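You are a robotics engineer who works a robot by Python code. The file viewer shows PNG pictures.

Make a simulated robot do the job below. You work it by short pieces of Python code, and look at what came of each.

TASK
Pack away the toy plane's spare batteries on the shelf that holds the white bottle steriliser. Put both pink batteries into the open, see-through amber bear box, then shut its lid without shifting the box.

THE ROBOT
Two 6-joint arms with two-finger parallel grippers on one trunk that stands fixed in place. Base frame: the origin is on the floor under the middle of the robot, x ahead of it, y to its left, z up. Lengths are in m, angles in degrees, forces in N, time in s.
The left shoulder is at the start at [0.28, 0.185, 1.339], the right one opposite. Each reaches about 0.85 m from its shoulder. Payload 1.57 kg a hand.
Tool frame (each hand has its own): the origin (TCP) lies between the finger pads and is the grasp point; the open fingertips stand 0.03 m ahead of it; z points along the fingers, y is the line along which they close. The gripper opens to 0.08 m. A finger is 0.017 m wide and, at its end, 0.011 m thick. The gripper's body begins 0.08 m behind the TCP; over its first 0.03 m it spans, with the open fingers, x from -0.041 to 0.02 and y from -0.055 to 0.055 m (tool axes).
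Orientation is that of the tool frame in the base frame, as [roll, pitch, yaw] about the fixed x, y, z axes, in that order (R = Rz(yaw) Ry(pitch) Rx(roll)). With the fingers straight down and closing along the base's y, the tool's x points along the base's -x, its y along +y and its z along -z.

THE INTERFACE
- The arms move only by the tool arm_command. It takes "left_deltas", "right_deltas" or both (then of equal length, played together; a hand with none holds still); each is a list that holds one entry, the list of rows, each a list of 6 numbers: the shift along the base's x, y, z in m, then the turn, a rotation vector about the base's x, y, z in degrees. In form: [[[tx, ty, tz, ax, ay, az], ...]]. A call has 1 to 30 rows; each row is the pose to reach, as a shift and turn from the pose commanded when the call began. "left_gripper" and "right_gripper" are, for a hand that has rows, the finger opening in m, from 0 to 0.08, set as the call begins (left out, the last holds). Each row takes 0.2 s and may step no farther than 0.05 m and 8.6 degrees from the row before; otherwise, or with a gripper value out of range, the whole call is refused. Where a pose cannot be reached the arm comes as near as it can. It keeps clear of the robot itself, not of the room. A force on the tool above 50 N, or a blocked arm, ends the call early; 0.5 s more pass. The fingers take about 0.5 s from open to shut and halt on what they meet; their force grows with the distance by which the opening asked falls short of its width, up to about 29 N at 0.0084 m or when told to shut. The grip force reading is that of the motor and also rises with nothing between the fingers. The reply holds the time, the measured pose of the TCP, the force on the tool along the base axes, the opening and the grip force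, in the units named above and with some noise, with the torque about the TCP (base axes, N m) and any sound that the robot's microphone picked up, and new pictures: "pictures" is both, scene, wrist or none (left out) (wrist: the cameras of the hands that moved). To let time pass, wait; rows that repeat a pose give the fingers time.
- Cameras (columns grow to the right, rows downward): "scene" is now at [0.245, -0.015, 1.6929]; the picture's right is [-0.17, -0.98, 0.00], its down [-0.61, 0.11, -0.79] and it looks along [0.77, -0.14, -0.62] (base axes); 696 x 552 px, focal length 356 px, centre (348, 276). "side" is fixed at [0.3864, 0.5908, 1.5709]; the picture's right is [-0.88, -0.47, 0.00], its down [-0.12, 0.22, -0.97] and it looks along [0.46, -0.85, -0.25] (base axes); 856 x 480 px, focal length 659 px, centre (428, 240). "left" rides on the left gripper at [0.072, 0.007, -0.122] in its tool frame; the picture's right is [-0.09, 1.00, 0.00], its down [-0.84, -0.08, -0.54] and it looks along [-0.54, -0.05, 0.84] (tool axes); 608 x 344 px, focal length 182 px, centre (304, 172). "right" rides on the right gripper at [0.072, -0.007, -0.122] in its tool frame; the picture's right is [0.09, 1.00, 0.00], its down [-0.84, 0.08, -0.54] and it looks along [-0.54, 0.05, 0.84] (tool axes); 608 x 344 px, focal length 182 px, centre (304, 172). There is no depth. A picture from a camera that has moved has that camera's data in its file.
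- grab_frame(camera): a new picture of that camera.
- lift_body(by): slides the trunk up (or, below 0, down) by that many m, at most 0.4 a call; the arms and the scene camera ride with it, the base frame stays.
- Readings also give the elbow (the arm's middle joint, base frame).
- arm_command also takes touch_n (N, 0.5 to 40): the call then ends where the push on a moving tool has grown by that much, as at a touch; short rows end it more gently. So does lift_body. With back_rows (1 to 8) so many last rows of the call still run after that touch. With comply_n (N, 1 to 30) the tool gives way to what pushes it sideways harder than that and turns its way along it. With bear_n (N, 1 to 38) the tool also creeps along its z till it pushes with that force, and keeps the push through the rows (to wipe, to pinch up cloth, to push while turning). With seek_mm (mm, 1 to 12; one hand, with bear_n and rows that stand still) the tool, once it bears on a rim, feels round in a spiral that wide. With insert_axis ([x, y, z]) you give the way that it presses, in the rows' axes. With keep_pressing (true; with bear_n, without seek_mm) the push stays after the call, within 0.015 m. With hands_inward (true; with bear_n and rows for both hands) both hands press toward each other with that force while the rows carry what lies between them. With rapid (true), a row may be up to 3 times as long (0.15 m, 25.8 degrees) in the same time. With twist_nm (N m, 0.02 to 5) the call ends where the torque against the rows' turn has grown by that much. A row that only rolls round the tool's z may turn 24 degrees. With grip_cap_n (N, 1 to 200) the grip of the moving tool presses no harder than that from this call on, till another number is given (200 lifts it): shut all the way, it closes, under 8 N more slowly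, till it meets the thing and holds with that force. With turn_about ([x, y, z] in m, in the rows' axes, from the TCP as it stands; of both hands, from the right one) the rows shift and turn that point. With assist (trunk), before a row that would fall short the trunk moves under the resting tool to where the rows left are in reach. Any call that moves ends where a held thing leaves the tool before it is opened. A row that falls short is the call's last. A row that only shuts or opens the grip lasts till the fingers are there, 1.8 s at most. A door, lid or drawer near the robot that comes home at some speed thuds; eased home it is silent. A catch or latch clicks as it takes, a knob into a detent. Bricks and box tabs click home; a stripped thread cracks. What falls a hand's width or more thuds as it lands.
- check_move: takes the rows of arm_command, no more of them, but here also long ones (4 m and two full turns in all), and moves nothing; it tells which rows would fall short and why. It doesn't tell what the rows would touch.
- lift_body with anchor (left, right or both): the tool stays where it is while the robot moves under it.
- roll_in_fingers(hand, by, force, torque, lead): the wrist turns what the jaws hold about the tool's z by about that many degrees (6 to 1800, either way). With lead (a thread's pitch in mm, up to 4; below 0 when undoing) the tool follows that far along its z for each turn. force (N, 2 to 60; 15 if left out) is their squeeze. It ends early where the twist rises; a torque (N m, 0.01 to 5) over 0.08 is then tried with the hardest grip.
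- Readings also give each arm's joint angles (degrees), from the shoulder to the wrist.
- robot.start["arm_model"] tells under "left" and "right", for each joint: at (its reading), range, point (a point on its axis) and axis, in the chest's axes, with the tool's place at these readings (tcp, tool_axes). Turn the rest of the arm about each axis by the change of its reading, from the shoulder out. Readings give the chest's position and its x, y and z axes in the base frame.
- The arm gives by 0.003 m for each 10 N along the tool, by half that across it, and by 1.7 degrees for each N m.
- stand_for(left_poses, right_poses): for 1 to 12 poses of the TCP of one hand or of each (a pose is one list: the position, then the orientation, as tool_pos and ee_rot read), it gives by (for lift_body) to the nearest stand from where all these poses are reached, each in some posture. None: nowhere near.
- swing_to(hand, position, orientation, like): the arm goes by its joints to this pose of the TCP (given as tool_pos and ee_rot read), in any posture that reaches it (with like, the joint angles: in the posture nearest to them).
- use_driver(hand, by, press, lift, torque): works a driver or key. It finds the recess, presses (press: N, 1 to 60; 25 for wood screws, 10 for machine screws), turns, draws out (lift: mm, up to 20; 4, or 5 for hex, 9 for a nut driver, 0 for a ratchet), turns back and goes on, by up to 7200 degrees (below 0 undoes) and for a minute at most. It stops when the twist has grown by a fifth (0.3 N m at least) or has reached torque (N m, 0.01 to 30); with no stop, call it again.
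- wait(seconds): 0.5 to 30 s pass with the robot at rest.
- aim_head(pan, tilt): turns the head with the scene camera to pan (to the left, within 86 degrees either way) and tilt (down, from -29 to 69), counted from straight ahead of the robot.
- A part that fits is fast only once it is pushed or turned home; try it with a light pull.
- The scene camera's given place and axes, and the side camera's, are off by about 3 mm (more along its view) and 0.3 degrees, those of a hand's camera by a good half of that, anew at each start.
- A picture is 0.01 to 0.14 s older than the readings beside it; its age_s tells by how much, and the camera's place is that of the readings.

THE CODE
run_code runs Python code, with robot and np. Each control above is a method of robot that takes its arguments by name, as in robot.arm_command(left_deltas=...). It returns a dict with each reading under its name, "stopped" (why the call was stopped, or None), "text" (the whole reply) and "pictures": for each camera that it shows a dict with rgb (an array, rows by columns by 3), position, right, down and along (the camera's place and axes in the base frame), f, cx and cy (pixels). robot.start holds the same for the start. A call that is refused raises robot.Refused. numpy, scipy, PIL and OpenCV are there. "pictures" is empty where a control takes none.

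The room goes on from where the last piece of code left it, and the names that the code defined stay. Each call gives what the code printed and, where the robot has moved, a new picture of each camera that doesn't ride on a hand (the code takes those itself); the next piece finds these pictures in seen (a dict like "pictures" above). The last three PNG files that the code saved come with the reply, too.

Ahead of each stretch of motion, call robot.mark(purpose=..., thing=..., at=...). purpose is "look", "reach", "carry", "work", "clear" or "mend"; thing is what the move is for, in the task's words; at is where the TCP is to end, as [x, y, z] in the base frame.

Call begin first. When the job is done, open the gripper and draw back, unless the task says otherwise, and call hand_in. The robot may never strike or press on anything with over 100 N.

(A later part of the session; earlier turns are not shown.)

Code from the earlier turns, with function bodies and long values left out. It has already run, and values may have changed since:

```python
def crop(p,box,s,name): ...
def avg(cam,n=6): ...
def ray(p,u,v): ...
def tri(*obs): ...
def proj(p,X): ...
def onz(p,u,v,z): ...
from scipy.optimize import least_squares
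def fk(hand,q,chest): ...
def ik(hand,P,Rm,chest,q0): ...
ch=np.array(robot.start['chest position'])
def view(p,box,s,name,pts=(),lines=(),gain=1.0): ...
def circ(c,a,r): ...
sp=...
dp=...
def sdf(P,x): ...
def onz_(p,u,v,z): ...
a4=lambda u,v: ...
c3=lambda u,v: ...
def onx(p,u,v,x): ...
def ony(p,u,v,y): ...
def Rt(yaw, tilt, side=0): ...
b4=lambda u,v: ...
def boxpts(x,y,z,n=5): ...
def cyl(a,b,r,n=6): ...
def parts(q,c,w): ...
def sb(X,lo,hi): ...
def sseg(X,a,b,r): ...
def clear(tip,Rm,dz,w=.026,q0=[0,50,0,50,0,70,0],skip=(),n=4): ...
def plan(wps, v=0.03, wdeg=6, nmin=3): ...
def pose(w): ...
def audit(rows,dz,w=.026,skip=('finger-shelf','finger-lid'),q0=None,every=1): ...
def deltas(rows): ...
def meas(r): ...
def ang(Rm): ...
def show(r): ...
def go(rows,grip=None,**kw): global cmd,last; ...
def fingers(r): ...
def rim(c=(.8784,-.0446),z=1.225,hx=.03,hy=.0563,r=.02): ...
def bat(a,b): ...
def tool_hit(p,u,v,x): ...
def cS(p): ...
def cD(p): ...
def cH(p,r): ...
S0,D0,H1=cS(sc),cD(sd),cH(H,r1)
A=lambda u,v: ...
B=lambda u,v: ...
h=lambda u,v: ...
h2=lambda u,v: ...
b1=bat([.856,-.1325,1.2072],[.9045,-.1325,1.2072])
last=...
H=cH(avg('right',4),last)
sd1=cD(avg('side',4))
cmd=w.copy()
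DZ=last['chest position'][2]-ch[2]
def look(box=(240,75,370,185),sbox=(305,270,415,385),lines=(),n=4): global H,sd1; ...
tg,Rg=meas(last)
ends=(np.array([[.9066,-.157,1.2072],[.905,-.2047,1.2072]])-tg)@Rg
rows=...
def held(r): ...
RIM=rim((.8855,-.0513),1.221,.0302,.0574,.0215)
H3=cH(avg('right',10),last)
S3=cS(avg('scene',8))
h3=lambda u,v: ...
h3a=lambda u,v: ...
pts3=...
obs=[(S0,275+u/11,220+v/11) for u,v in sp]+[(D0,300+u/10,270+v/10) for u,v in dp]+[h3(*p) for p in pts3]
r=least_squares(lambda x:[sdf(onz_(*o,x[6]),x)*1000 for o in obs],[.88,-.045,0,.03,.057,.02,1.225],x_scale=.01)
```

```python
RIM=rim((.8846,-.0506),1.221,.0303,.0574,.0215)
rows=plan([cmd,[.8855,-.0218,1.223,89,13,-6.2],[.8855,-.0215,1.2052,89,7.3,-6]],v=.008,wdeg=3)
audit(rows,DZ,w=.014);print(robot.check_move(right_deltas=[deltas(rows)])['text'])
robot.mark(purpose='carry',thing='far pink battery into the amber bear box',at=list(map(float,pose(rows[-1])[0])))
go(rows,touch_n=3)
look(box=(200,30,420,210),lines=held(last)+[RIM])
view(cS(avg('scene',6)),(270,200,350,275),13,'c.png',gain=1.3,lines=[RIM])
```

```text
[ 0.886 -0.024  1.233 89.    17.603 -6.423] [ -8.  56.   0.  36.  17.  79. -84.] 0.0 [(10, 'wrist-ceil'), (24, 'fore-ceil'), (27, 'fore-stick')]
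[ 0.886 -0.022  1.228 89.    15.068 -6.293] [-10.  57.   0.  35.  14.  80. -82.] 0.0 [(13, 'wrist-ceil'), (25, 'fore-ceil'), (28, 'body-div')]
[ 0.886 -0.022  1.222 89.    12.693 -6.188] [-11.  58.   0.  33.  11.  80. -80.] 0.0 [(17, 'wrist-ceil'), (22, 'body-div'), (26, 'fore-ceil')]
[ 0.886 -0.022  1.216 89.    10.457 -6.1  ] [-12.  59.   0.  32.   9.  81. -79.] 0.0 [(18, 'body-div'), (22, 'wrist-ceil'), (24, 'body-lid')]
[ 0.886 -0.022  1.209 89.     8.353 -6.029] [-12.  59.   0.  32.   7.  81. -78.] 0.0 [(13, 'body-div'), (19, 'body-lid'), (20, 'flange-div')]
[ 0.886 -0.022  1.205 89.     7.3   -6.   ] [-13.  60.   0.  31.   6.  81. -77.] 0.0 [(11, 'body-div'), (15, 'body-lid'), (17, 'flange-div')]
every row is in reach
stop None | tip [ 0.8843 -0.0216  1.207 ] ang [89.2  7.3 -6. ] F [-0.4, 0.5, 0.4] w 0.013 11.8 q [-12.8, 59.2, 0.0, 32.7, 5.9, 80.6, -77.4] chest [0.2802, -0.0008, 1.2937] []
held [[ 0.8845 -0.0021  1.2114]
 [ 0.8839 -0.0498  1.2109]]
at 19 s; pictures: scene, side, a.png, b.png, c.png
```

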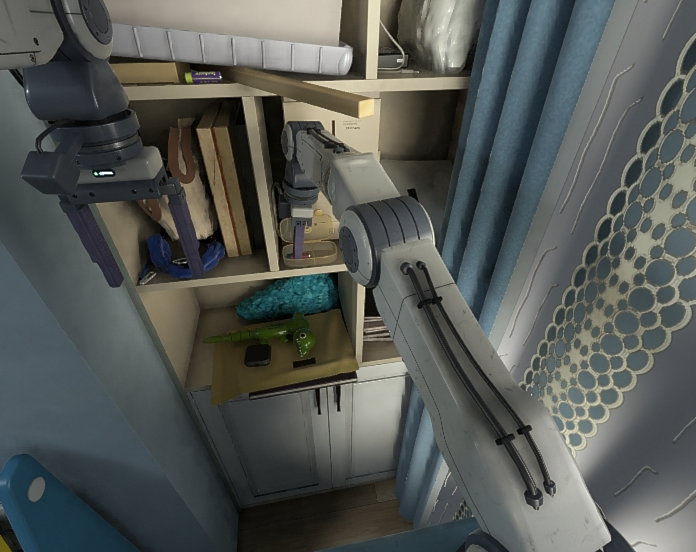

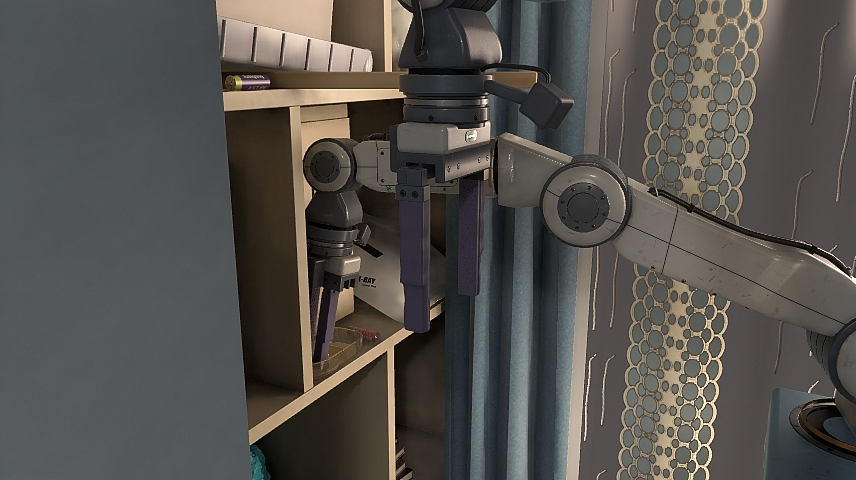

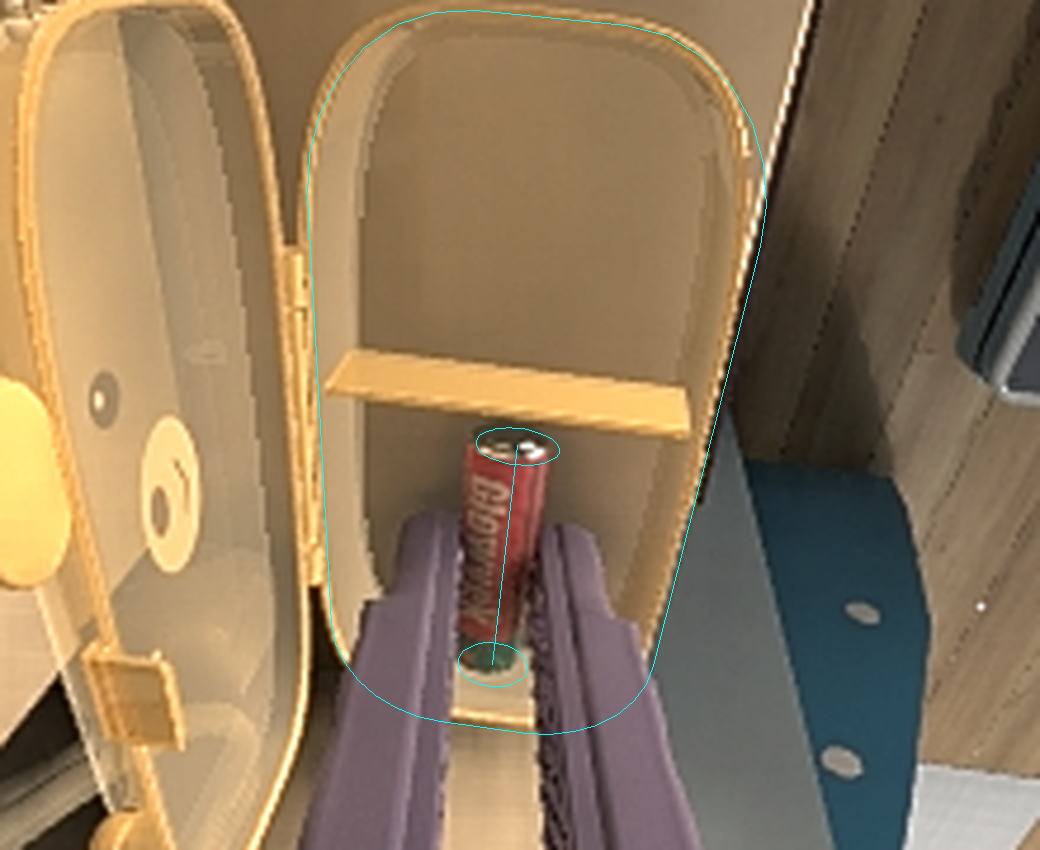

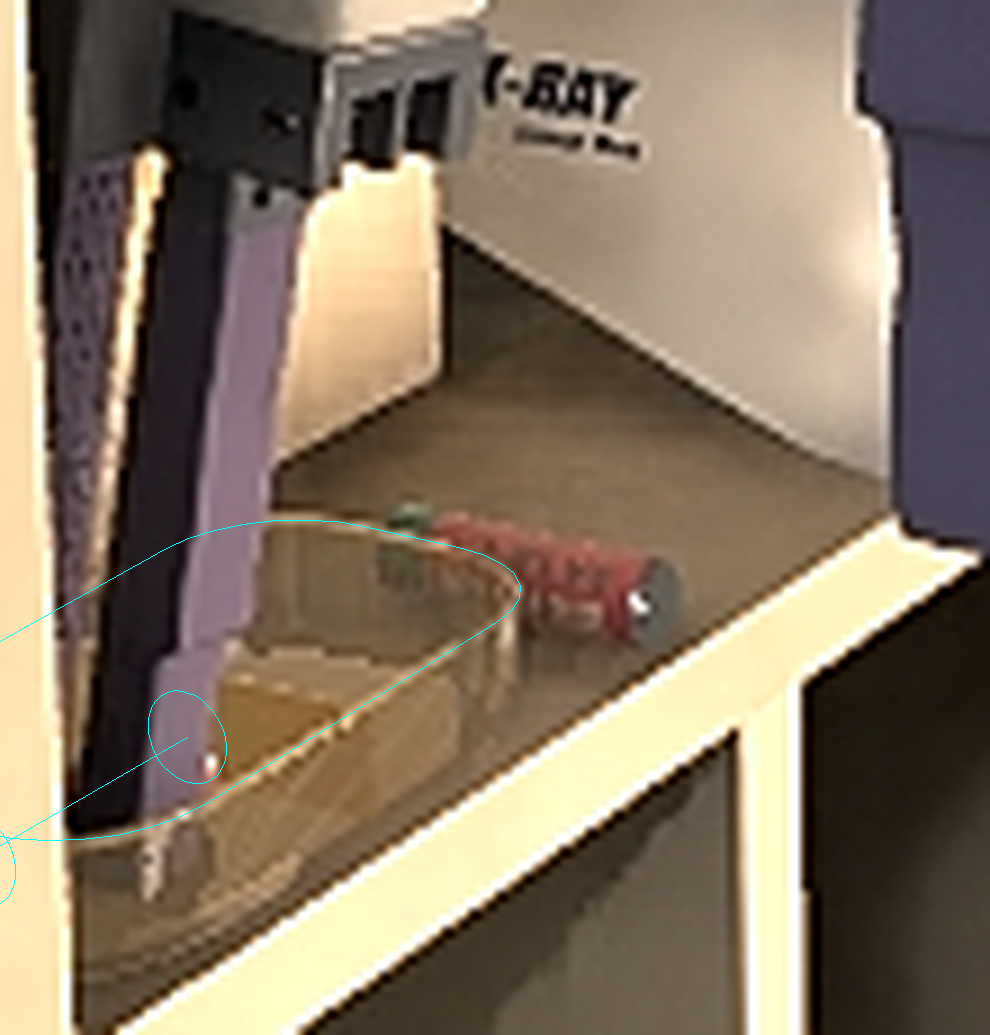

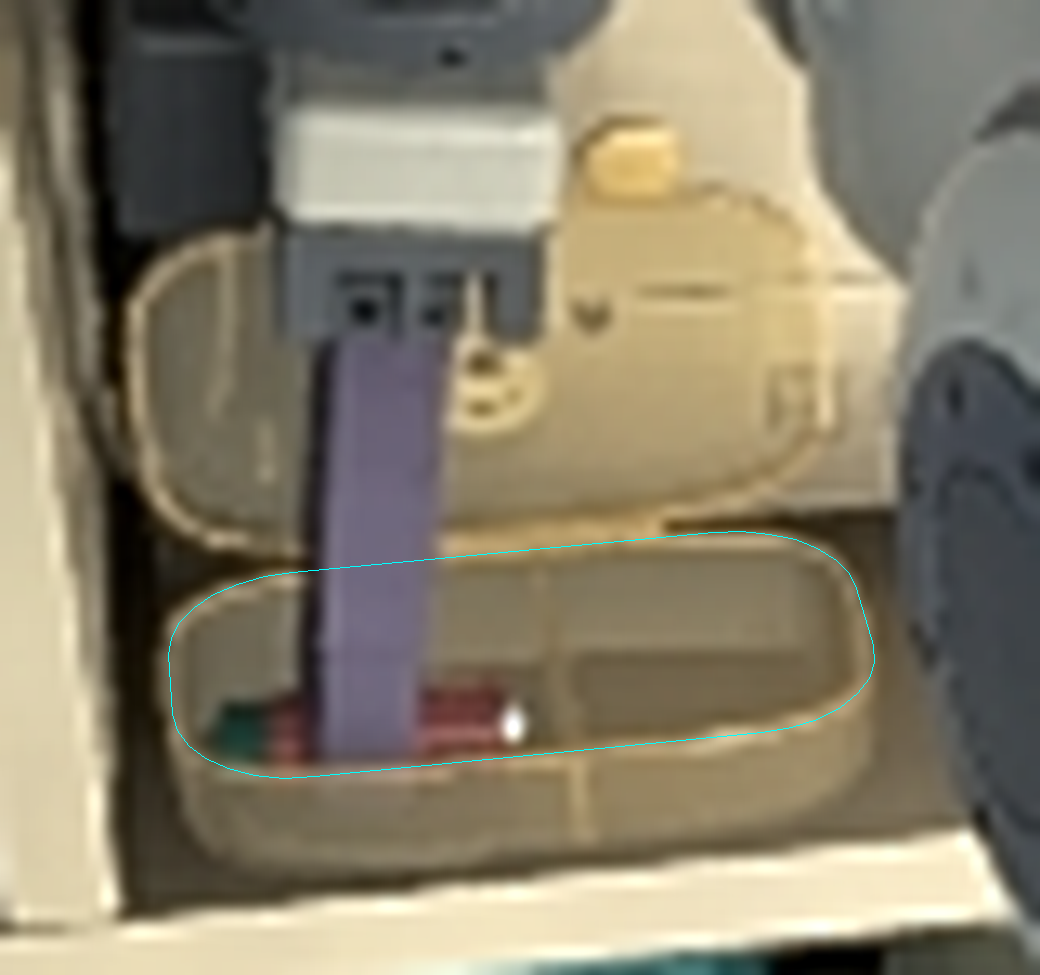

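```python
H4=H;r4=last
rows=plan([cmd,[.8845,-.0235,1.219,89,12,-6.2],[.883,-.04,1.2335,86,19,-6.5],[.88,-.09,1.235,58,20,-1],[.877,-.125,1.231,20,17,5],[.876,-.1325,1.224,0,16,5]],v=.02,wdeg=7)
audit(rows,DZ,w=.022);print(robot.check_move(right_deltas=[deltas(rows)])['text'])
for w_ in [rows[-1],[.88,-.1325,1.204,0,16,0],[.885,-.078,1.235,0,17,0],[.885,-.078,1.206,0,16,0],[.93,-.077,1.31,0,38,0],[.93,-.077,1.31,0,36,5]]:
    w_=np.array(w_);q,e,o=clear(w_[:3],Rt(*w_[3:]),-.135,skip=['finger-shelf','finger-lid']);print(w_,q.round(0),round(e,2),o)
```

```text
[ 0.885 -0.022  1.211 89.     9.07  -6.075] [-12.  59.   0.  33.   8.  81. -78.] 0.0 [(15, 'body-div'), (20, 'body-lid'), (22, 'flange-div')]
[ 0.884 -0.024  1.22  88.987 12.39  -6.217] [-11.  57.   0.  35.  11.  79. -80.] 0.0 [(19, 'wrist-ceil'), (24, 'body-div'), (27, 'body-lid')]
[ 0.883 -0.035  1.232 87.155 17.968 -6.46 ] [ -7.  53.   0.  42.  17.  76. -84.] 0.0 [(11, 'wrist-ceil'), (21, 'fore-stick'), (27, 'fore-ceil')]
[ 0.882 -0.049  1.234 83.148 19.323 -6.247] [ -6.  51.   0.  47.  18.  73. -82.] 0.0 [(11, 'wrist-ceil'), (19, 'fore-stick'), (30, 'fore-ceil')]
[ 0.882 -0.062  1.235 77.173 19.671 -5.135] [ -5.  49.   0.  50.  18.  71. -78.] 0.0 [(11, 'wrist-ceil'), (19, 'fore-stick'), (33, 'body-ster')]
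[ 0.881 -0.074  1.235 70.003 19.883 -3.538] [ -4.  48.   0.  52.  18.  70. -72.] 0.0 [(12, 'wrist-ceil'), (21, 'fore-stick'), (32, 'body-ster')]
[ 0.88  -0.084  1.235 62.61  19.983 -1.901] [ -3.  46.   0.  55.  18.  68. -65.] 0.0 [(13, 'wrist-ceil'), (23, 'fore-stick'), (31, 'body-ster')]
[ 0.88  -0.093  1.235 55.883 19.98  -0.614] [ -2.  45.   0.  57.  17.  66. -59.] 0.0 [(15, 'wrist-ceil'), (24, 'fore-stick'), (32, 'body-ster')]
[ 0.879 -0.1    1.235 49.426 19.7    0.687] [ -2.  44.   0.  59.  16.  65. -53.] 0.0 [(16, 'wrist-ceil'), (25, 'fore-stick'), (33, 'body-ster')]
[ 0.879 -0.107  1.234 42.968 19.176  2.047] [ -2.  44.   0.  60.  16.  64. -46.] 0.0 [(17, 'wrist-ceil'), (26, 'fore-stick'), (34, 'body-ster')]
[ 0.878 -0.113  1.234 36.502 18.519  3.309] [ -1.  43.   0.  60.  15.  64. -40.] 0.0 [(19, 'wrist-ceil'), (26, 'fore-stick'), (35, 'body-ster')]
[ 0.878 -0.119  1.233 30.024 17.839  4.316] [ -1.  43.   0.  61.  14.  63. -33.] 0.0 [(21, 'wrist-ceil'), (27, 'fore-stick'), (38, 'body-ster')]
[ 0.877 -0.123  1.232 23.525 17.246  4.908] [ -1.  42.   0.  63.  12.  61. -26.] 0.0 [(23, 'wrist-ceil'), (25, 'fore-stick'), (41, 'body-ster')]
[ 0.877 -0.126  1.23  17.    16.825  5.   ] [ -2.  41.   0.  64.  10.  60. -19.] 0.0 [(22, 'fore-stick'), (27, 'wrist-ceil'), (46, 'body-ster')]
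[ 0.876 -0.129  1.228 10.446 16.473  5.   ] [ -2.  41.   0.  66.   8.  58. -11.] 0.0 [(19, 'fore-stick'), (32, 'wrist-ceil'), (51, 'body-ster')]
[ 0.876 -0.131  1.226  5.307 16.227  5.   ] [-3. 40.  0. 67.  7. 57. -5.] 0.0 [(17, 'fore-stick'), (35, 'wrist-ceil'), (54, 'body-lid')]
[ 0.876 -0.132  1.225  1.822 16.075  5.   ] [-3. 40.  0. 67.  5. 57. -0.] 0.0 [(15, 'fore-stick'), (38, 'wrist-ceil'), (53, 'body-lid')]
[ 0.876 -0.133  1.224 -0.    16.     5.   ] [-3. 40.  0. 67.  5. 56.  2.] 0.0 [(15, 'fore-stick'), (39, 'wrist-ceil'), (52, 'body-lid')]
every row is in reach
[ 0.876  -0.1325  1.224  -0.     16.      5.    ] [-3. 39.  0. 52.  4. 73.  3.] 0.0 [(40, 'wrist-ceil'), (52, 'body-lid'), (52, 'fore-stick'), (60, 'body-ster')]
[ 0.88   -0.1325  1.204   0.     16.      0.    ] [-6. 40.  0. 53. -2. 70.  6.] 0.0 [(32, 'body-lid'), (52, 'wrist-ceil'), (54, 'fore-stick'), (56, 'body-ster')]
[ 0.885 -0.078  1.235  0.    17.     0.   ] [-11.  45.   0.  40.  -3.  79.  12.] 0.0 [(24, 'wrist-ceil'), (42, 'fore-stick'), (47, 'wrist-stick'), (52, 'finger-ster')]
[ 0.885 -0.078  1.206  0.    16.     0.   ] [-11.  44.   0.  46.  -3.  74.  12.] 0.0 [(30, 'body-lid'), (46, 'wrist-ceil'), (51, 'body-ster'), (52, 'finger-ster')]
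[ 0.93  -0.077  1.31   0.    38.     0.   ] [-12.  35.   0.  51.  -9.  57.  15.] 0.0 [(3, 'fore-stick'), (8, 'finger-ster'), (11, 'wrist-stick'), (33, 'flange-ceil')]
[ 0.93  -0.077  1.31   0.    36.     5.   ] [-10.  36.   0.  48.  -2.  60.  12.] 0.0 [(6, 'fore-stick'), (8, 'finger-ster'), (20, 'wrist-stick'), (26, 'flange-ceil')]
at 19 s; pictures: scene, side
```

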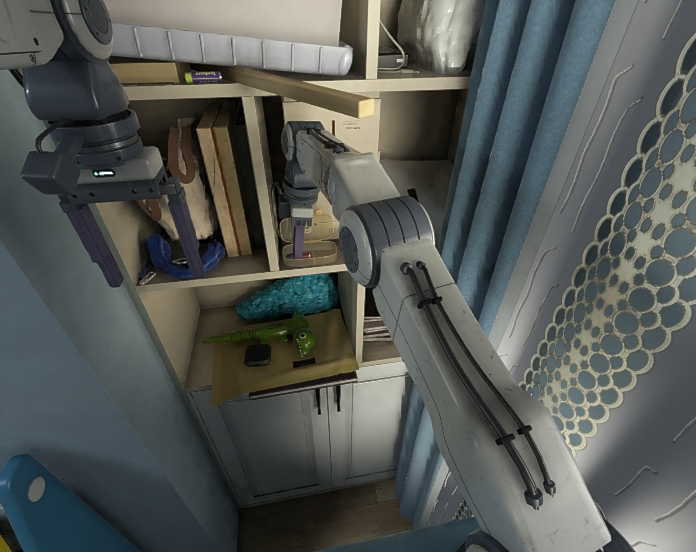

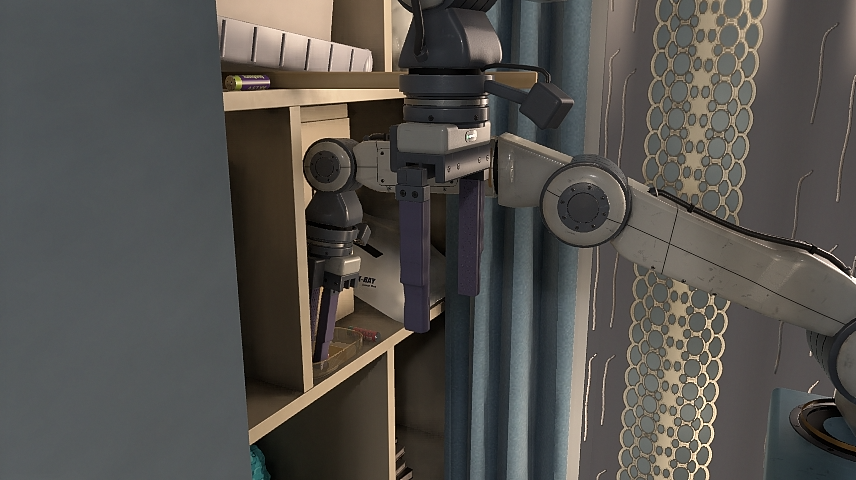

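```python
robot.mark(purpose='clear',thing='far pink battery in the box',at=list(map(float,pose(cmd)[0])))
go([cmd],.0215)
rows=plan([cmd,[.8845,-.0235,1.219,89,12,-6.2],[.883,-.04,1.2335,86,19,-6.5],[.88,-.09,1.235,58,20,-1],[.877,-.126,1.232,20,17,5],[.876,-.1355,1.227,0,16,6]],v=.02,wdeg=7)
robot.mark(purpose='reach',thing='near pink battery',at=[.869,-.136,1.232])
go(rows)
last=robot.lift_body(by=-.115,anchor='right');show(last);print(last['text'][-330:])
look(box=(220,60,400,210),lines=b1+[RIM]+fingers(last))
view(H,(104,0,504,260),3,'c.png',gain=1.2)
```

```text
stop None | tip [ 0.8845 -0.0216  1.2068] ang [89.2  7.3 -6. ] F [0.5, 0.8, 0.2] w 0.0214 0.1 q [-12.8, 59.3, 0.0, 32.5, 5.8, 80.7, -77.4] chest [0.2802, -0.0008, 1.2937] []
stop None | tip [ 0.8753 -0.1354  1.2268] ang [ 0.1 16.1  6.1] F [-0.4, -0.5, -0.1] w 0.0214 0.0 q [-2.6, 39.6, 0.0, 68.0, 6.1, 56.2, 0.6] chest [0.2801, -0.0008, 1.2937] []
stop None | tip [ 0.8757 -0.1363  1.2276] ang [ 0.  16.3  6. ] F [0.1, -0.4, 0.0] w 0.0214 0.1 q [-2.6, 40.1, 0.0, 44.4, 5.1, 79.1, 3.0] chest [0.2802, -0.0004, 1.1792] []
ight_width: 0.0214
right_finger_force: 0.1
right_joint angles: [-2.6, 40.1, 0.0, 44.4, 5.1, 79.1, 3.0]
right_elbow: [0.5174, -0.1755, 1.4058]
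trunk travel left (down, up): [-0.774, 0.216]
chest position: [0.2802, -0.0004, 1.1792]
chest axes: [[1.0, 0.0, -0.0001], [0.0, 1.0, 0.0], [0.0001, 0.0, 1.0]]
head pan, tilt: [-10.0, 38.2]
at 26 s; pictures: scene, side, a.png, b.png, c.png
```

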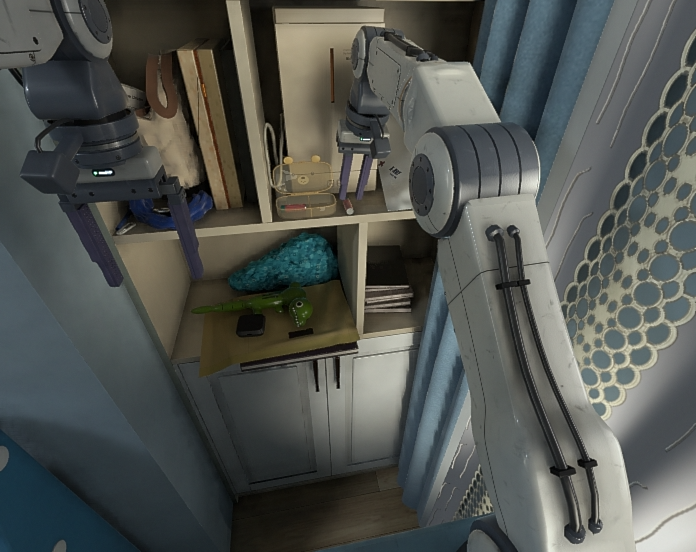

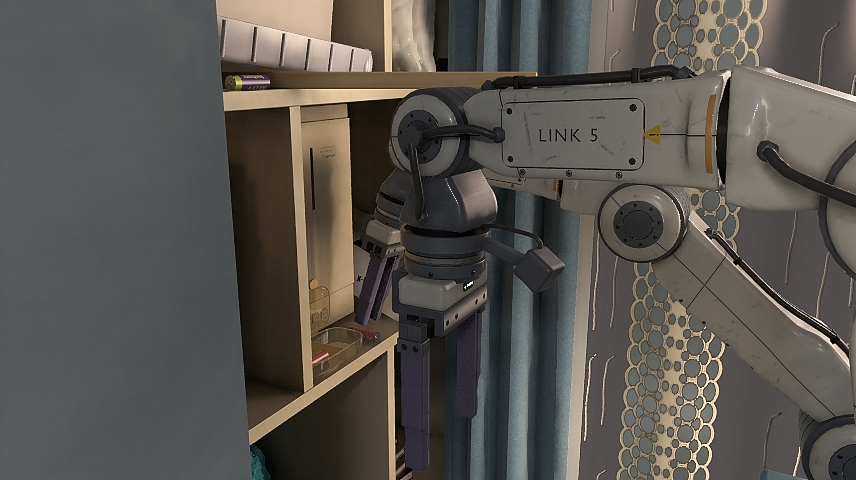

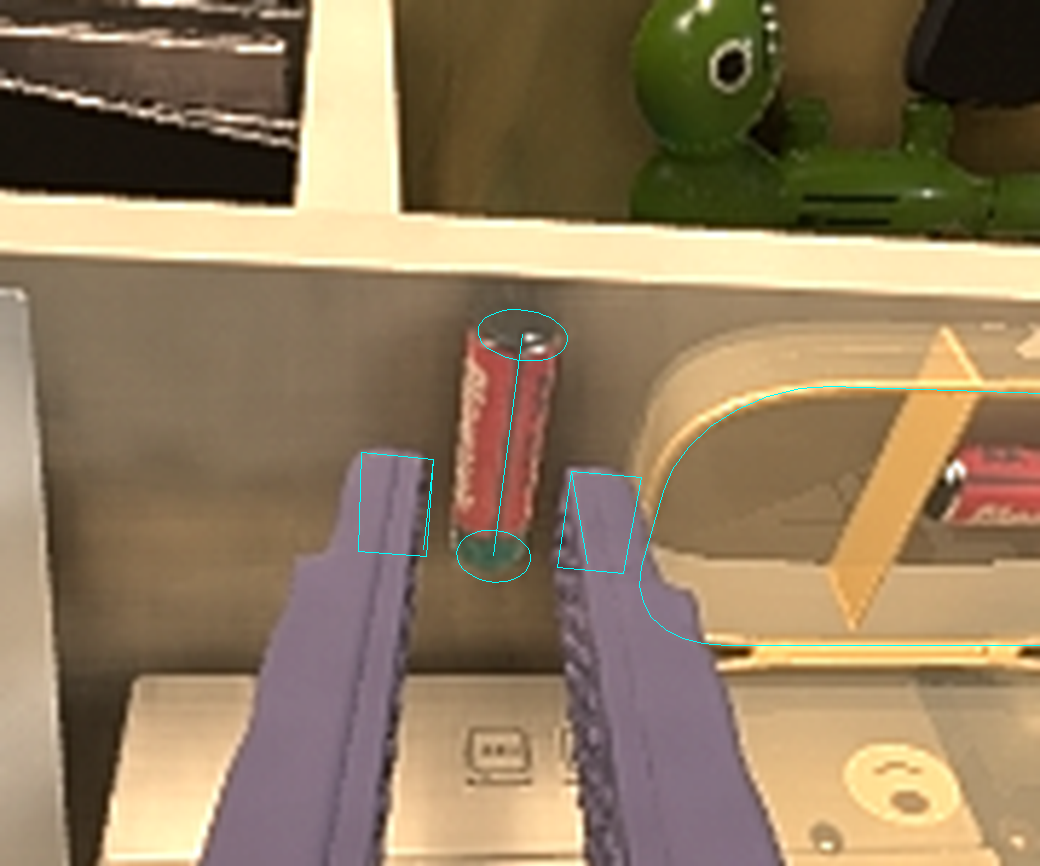

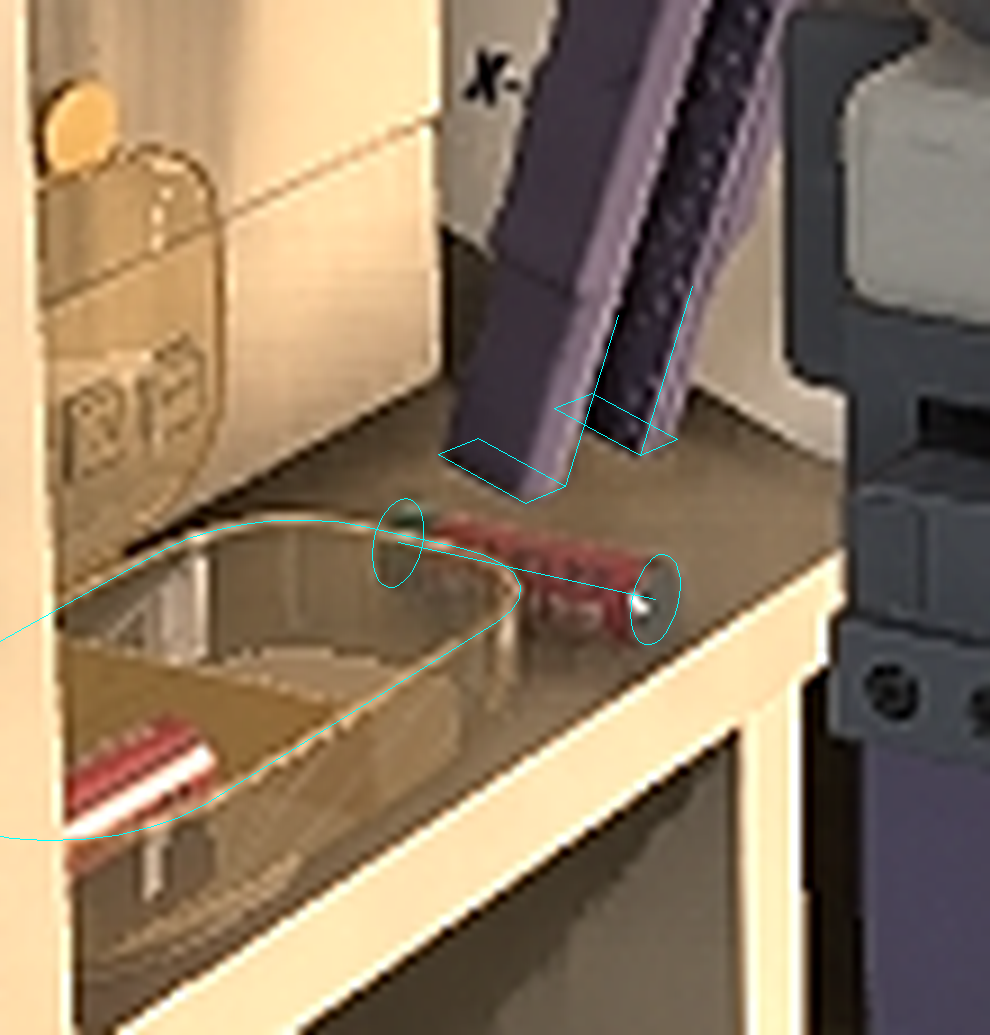

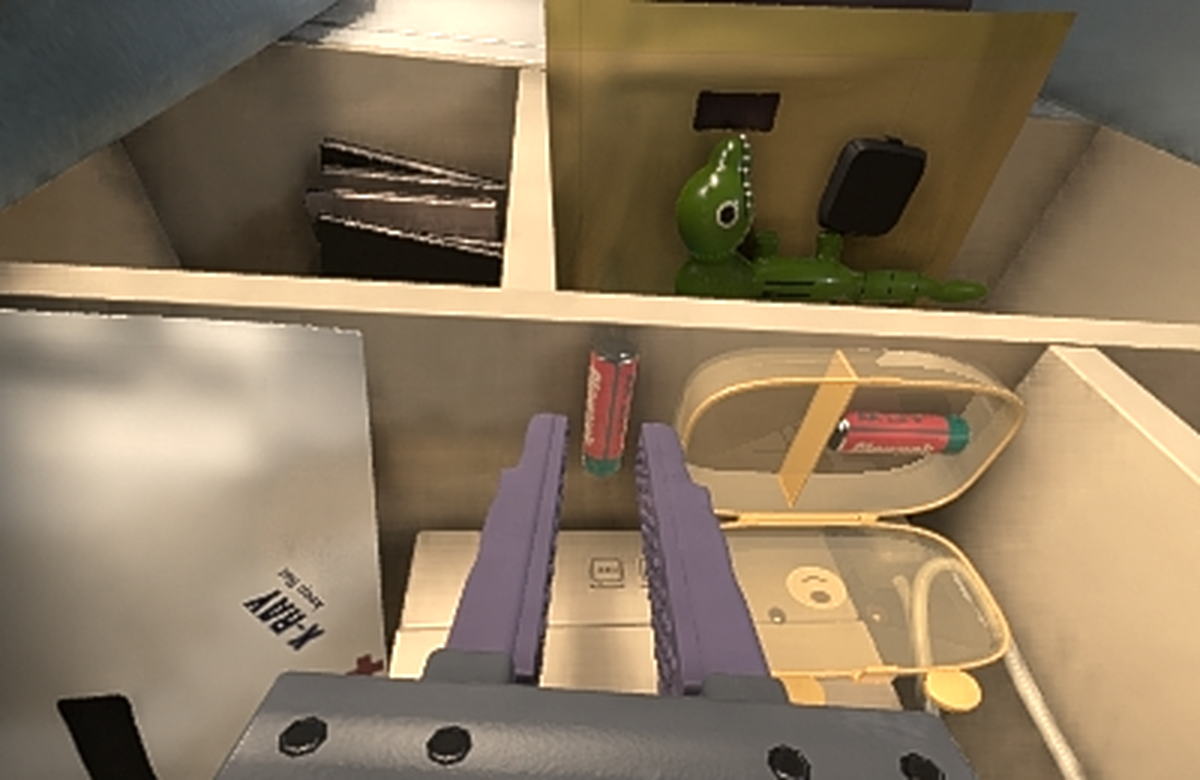

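```python
H5=H;r5=last;DZ=last['chest position'][2]-ch[2];S5=cS(avg('scene',8))
rows=plan([cmd,[.879,-.1341,1.218,0,17,5],[.881,-.1338,1.204,0,18,4]],v=.006)
audit(rows,DZ,w=.022);print(robot.check_move(right_deltas=[deltas(rows)])['text'])
robot.mark(purpose='reach',thing='near pink battery',at=list(map(float,pose(rows[-1])[0])))
go(rows,touch_n=3)
look(box=(220,60,400,210),lines=[RIM])
```

```text
[ 0.877 -0.135  1.224 -0.    16.39   5.61 ] [-3. 40.  0. 45.  5. 78.  3.] 0.0 [(41, 'wrist-ceil'), (52, 'body-lid'), (59, 'body-ster')]
[ 0.879 -0.134  1.219 -0.    16.953  5.047] [-3. 40.  0. 47.  4. 76.  4.] 0.0 [(46, 'wrist-ceil'), (47, 'body-lid'), (58, 'finger-ster')]
[ 0.88  -0.134  1.213  0.    17.414  4.586] [-3. 39.  0. 49.  3. 74.  4.] 0.0 [(42, 'body-lid'), (52, 'wrist-ceil'), (57, 'finger-ster')]
[ 0.881 -0.134  1.207  0.    17.807  4.193] [-4. 39.  0. 51.  3. 72.  4.] 0.0 [(38, 'body-lid'), (56, 'finger-ster'), (57, 'wrist-ceil')]
[ 0.881 -0.134  1.204  0.    18.     4.   ] [-4. 39.  0. 52.  3. 71.  4.] 0.0 [(36, 'body-lid'), (56, 'finger-ster'), (59, 'body-ster')]
every row is in reach
stop None | tip [ 0.8803 -0.1319  1.2041] ang [ 0.1 17.8  4.1] F [0.0, -0.6, -1.0] w 0.0214 0.0 q [-3.8, 38.5, 0.0, 52.1, 2.9, 71.3, 3.8] chest [0.2802, -0.0004, 1.1793] []
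at 27 s; pictures: scene, side, a.png, b.png
```

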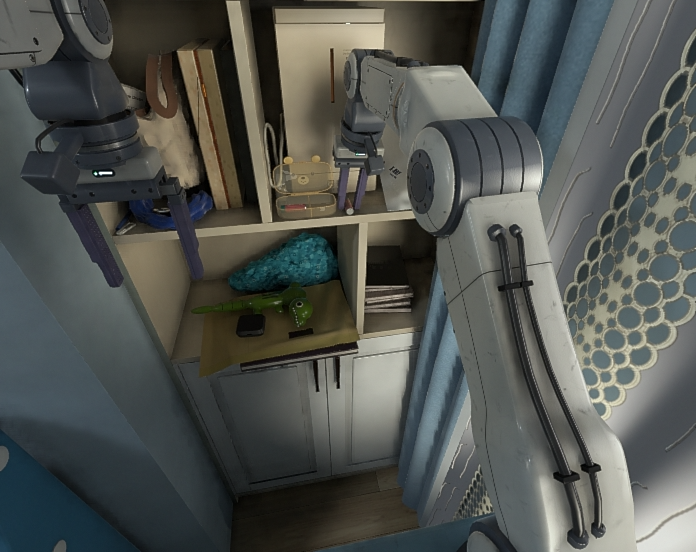

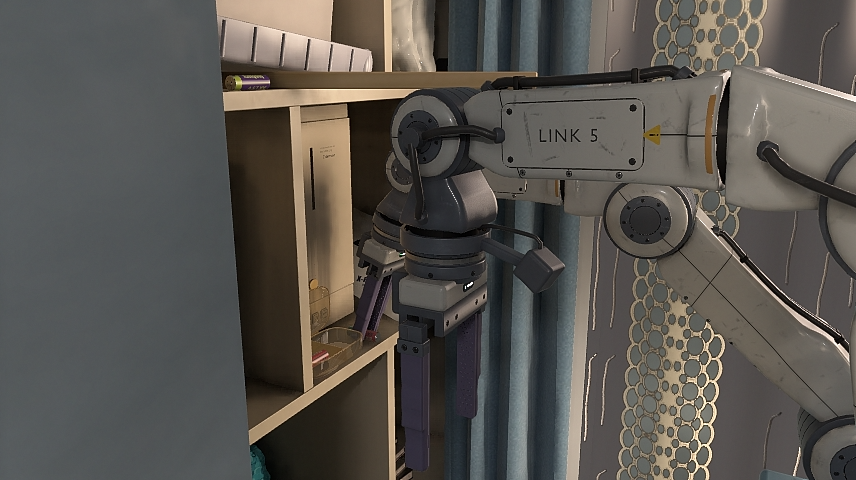

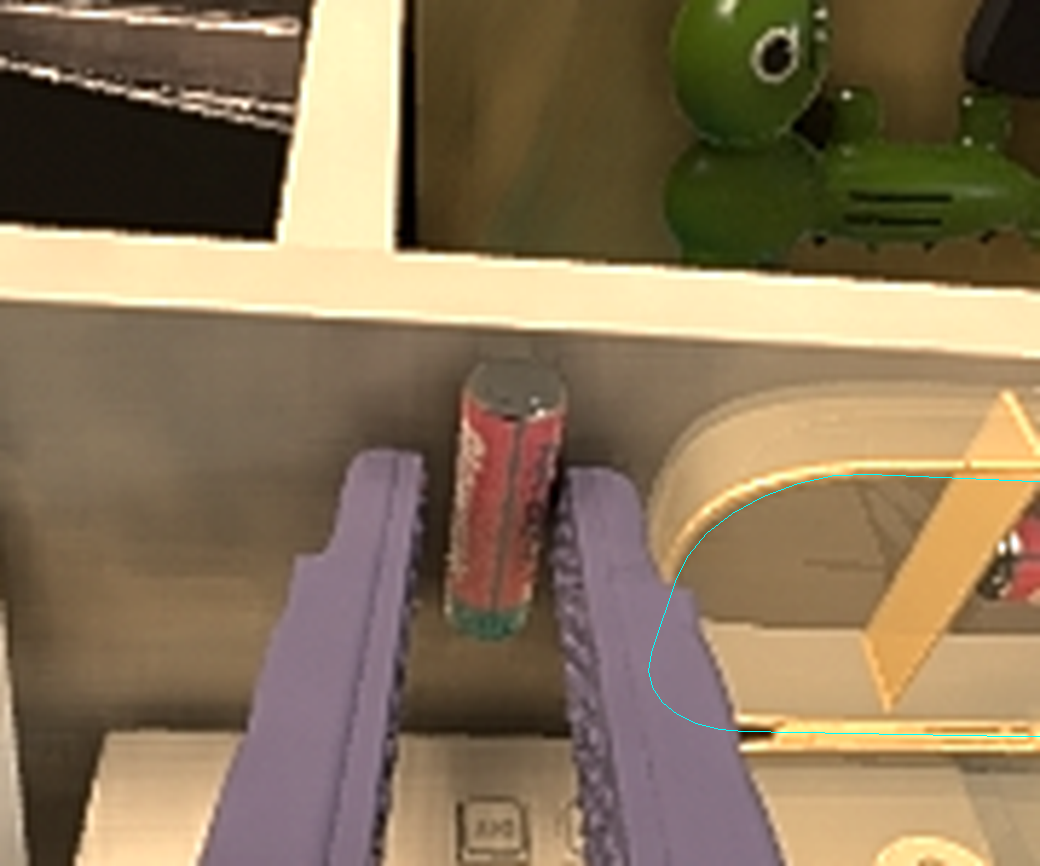

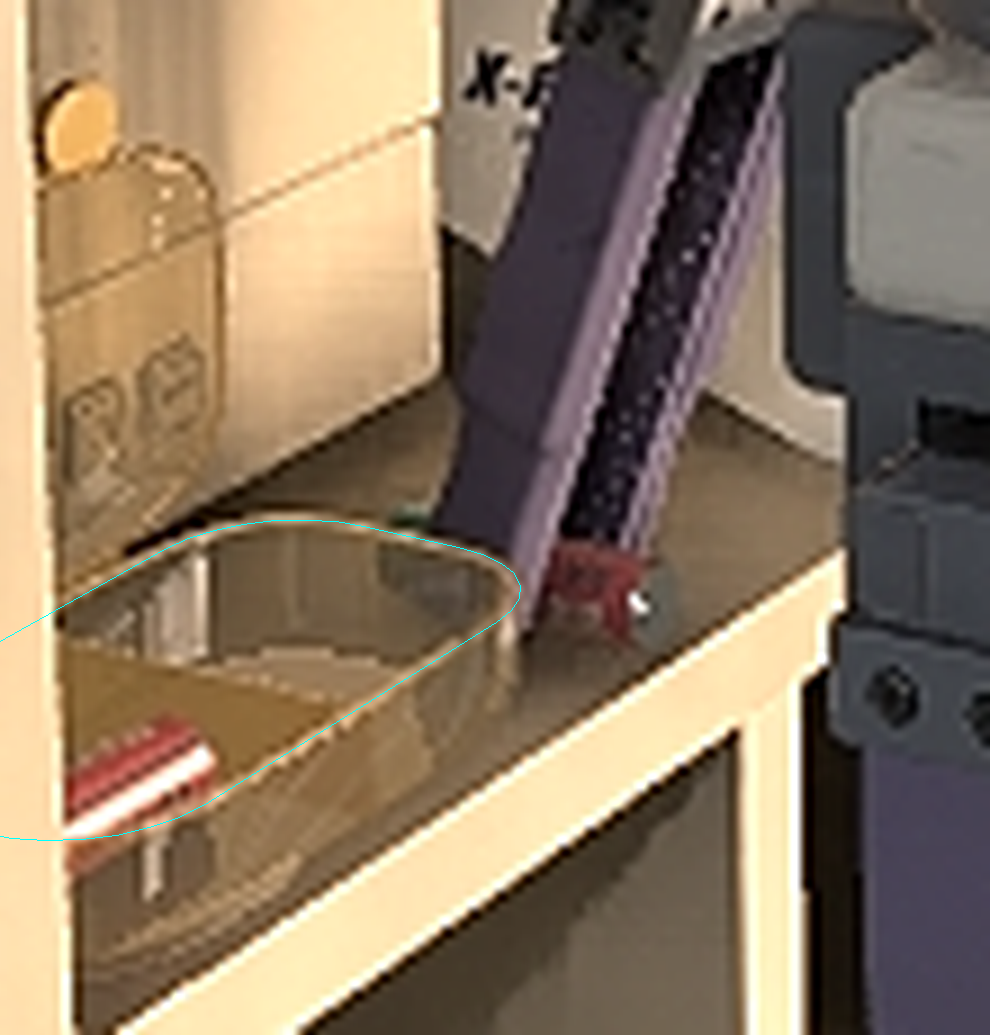

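```python
go([cmd],0.0,grip_cap_n=12)
assert .011<last['right_width']<.016
tg,Rg=meas(last);ends=(np.array([[.8555,-.133,1.2072],[.9035,-.133,1.2072]])-tg)@Rg;ends[:,1]=0;print(ends)
rows=plan([cmd,[.8815,-.1335,1.222,0,18,4],[.883,-.122,1.2325,0,18,3],[.8848,-.098,1.2335,0,18,1],[.8852,-.082,1.2275,0,18,0]],v=.012)
audit(rows,DZ,w=.014,every=2);tx=robot.check_move(right_deltas=[deltas(rows)])['text'];print(tx);assert 'every row' in tx
robot.mark(purpose='carry',thing='near pink battery into the amber bear box',at=[.876,-.0815,1.234])
go(rows)
look(box=(220,60,400,210),lines=[RIM]+held(last),n=8)
view(cS(avg('scene',6)),(265,150,355,230),11,'c.png',gain=1.3,lines=[RIM]+held(last))
```

```text
stop None | tip [ 0.8802 -0.1335  1.2049] ang [ 0.1 17.8  4.1] F [-0.5, -0.9, 0.8] w 0.013 10.8 q [-3.7, 38.5, 0.0, 52.1, 2.9, 71.3, 3.7] chest [0.2802, -0.0004, 1.1793] []
[[ 0.0228  0.     -0.0097]
 [-0.0229  0.      0.005 ]]
[ 0.881 -0.134  1.209  0.    18.     4.   ] [-4. 39.  0. 51.  3. 72.  4.] 0.0 [(39, 'body-lid'), (56, 'finger-ster'), (57, 'wrist-ceil')]
[ 0.882 -0.129  1.229  0.    18.     3.585] [-5. 40.  0. 44.  2. 77.  5.] 0.0 [(39, 'wrist-ceil'), (54, 'body-lid'), (55, 'finger-ster')]
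[ 0.884 -0.108  1.233  0.    18.     1.756] [-8. 42.  0. 39. -1. 80.  8.] 0.0 [(32, 'wrist-ceil'), (53, 'finger-ster'), (56, 'body-lid')]
[ 0.885 -0.086  1.23   0.    18.     0.243] [-11.  44.   0.  36.  -3.  82.  11.] 0.0 [(32, 'wrist-ceil'), (52, 'body-lid'), (52, 'finger-ster')]
[ 0.885 -0.082  1.228  0.    18.     0.   ] [-11.  44.   0.  37.  -3.  81.  11.] 0.0 [(34, 'wrist-ceil'), (50, 'body-lid'), (52, 'finger-ster')]
every row is in reach
stop None | tip [ 0.8857 -0.0824  1.2282] ang [ 0.1 18.1  0.1] F [0.6, 0.1, -0.8] w 0.013 10.2 q [-11.0, 43.5, 0.0, 38.4, -3.3, 80.3, 10.9] chest [0.2802, -0.0004, 1.1793] []
held [[ 0.861  -0.0825  1.2303]
 [ 0.909  -0.0824  1.2305]]
held [[ 0.861  -0.0825  1.2303]
 [ 0.909  -0.0824  1.2305]]
at 30 s; pictures: scene, side, a.png, b.png, c.png
```

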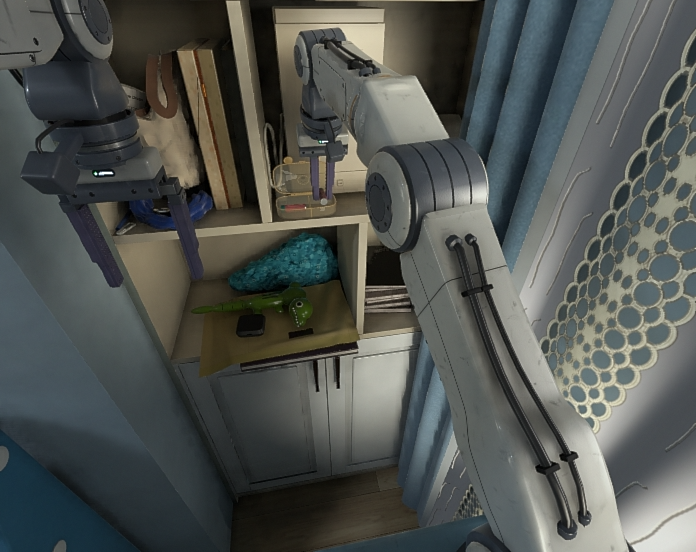

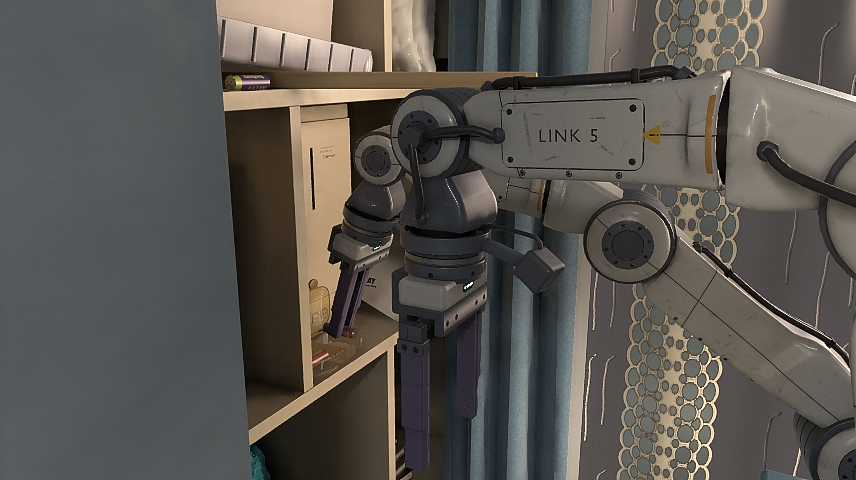

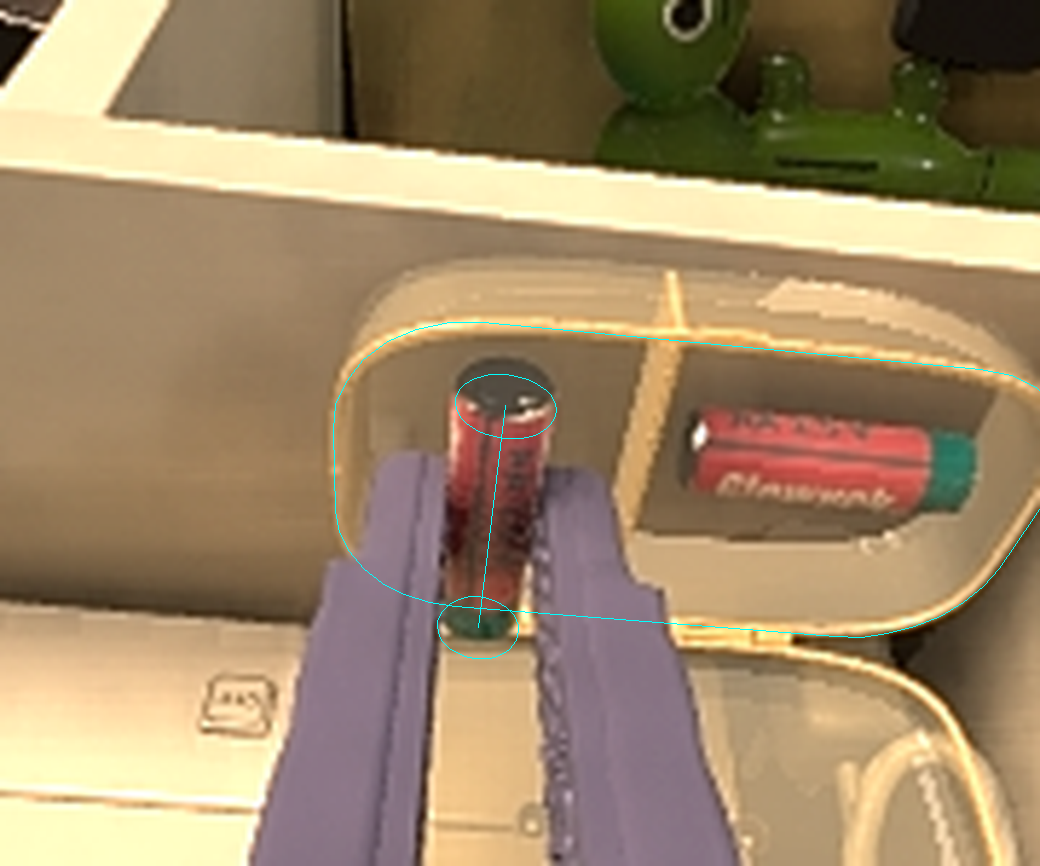

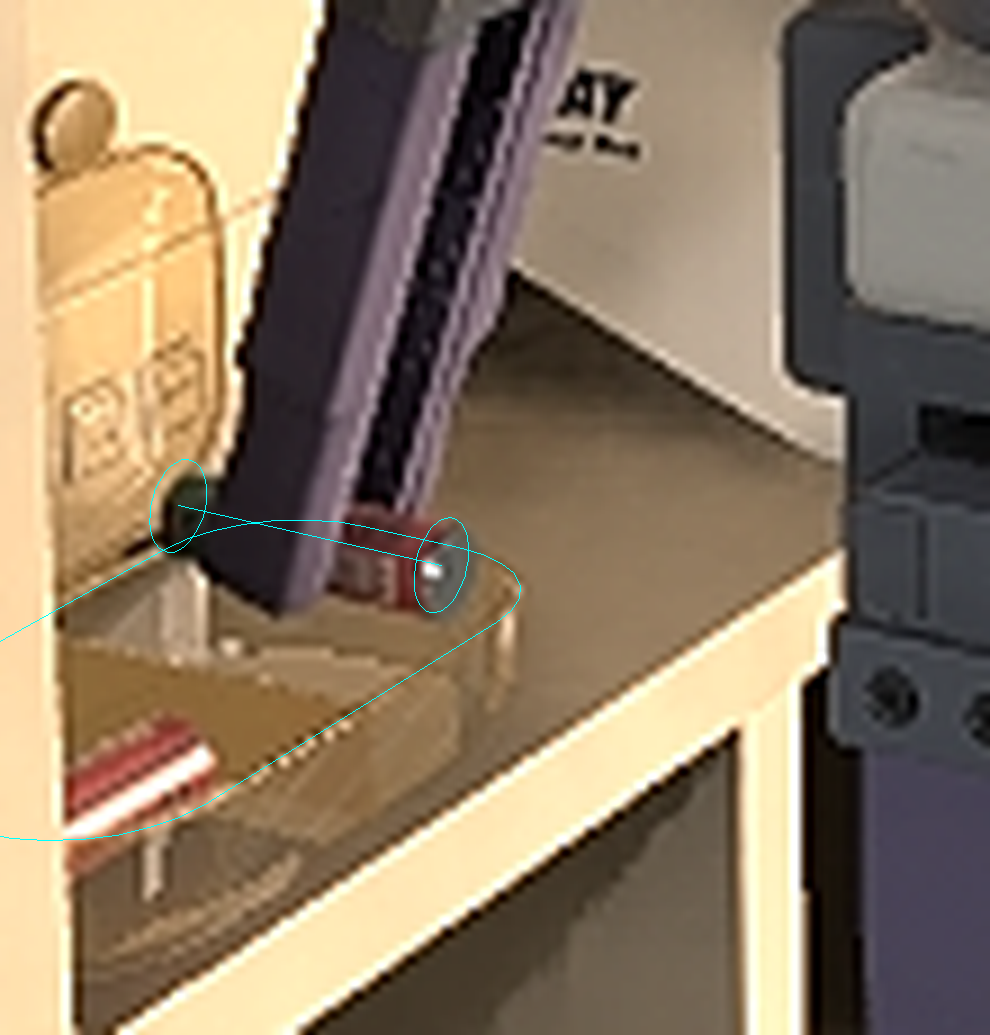

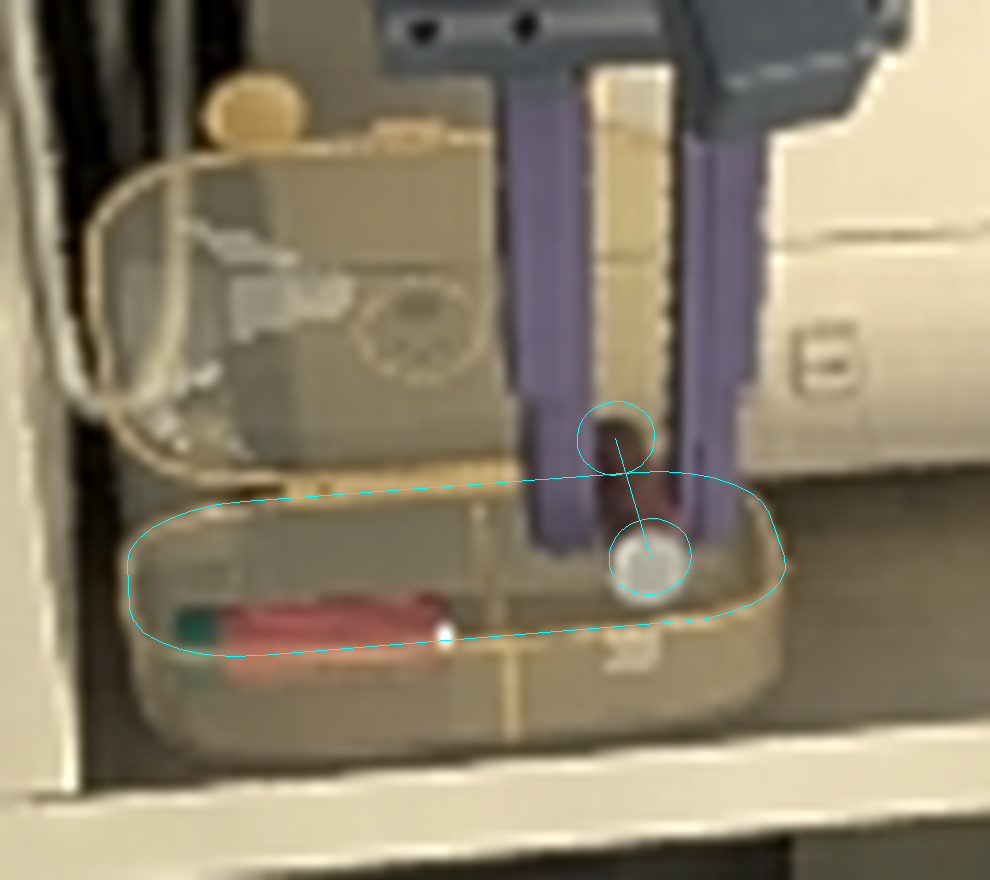

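```python
H6=H;r6=last;S6=cS(avg('scene',6));k=1040/180
h6=lambda u,v:(H6,220+u/k,60+v/k)
print(tri(h6(505,388),(sd1,305+438/9,270+572/9),(S6,265+648/11,150+567/11)))
print('front rim',onz(*h6(520,323),1.221),onz(*h6(620,330),1.221),'back rim',onz(*h6(700,627),1.221),'right',onz(*h6(336,450),1.221),'div',onz(*h6(650,430),1.21))
```

```text
(array([ 0.8606, -0.0823,  1.2287]), [0.0011, 0.001, 0.0003])
front rim [ 0.8538 -0.0814  1.221 ] [ 0.8534 -0.0673  1.221 ] back rim [ 0.9152 -0.0405  1.221 ] right [ 0.8799 -0.1076  1.221 ] div [ 0.8791 -0.0568  1.21  ]
at 30 s; pictures: none, as the robot has not moved
```

```python
rows=plan([cmd,[.8845,-.0818,1.2063,0,18,0]],v=.006)
robot.mark(purpose='carry',thing='near pink battery into the amber bear box',at=list(map(float,pose(rows[-1])[0])))
go(rows,touch_n=2.5)
look(box=(220,60,400,210),lines=[RIM],n=6)
view(cS(avg('scene',6)),(265,150,355,230),11,'c.png',gain=1.3,lines=[RIM])
```

```text
stop None | tip [ 0.8847 -0.083   1.2055] ang [ 0.2 18.2  0.2] F [-0.3, 1.0, 0.2] w 0.013 10.4 q [-10.9, 41.7, 0.0, 45.9, -3.3, 74.5, 11.2] chest [0.2802, -0.0004, 1.1793] []
at 32 s; pictures: scene, side, a.png, b.png, c.png
```

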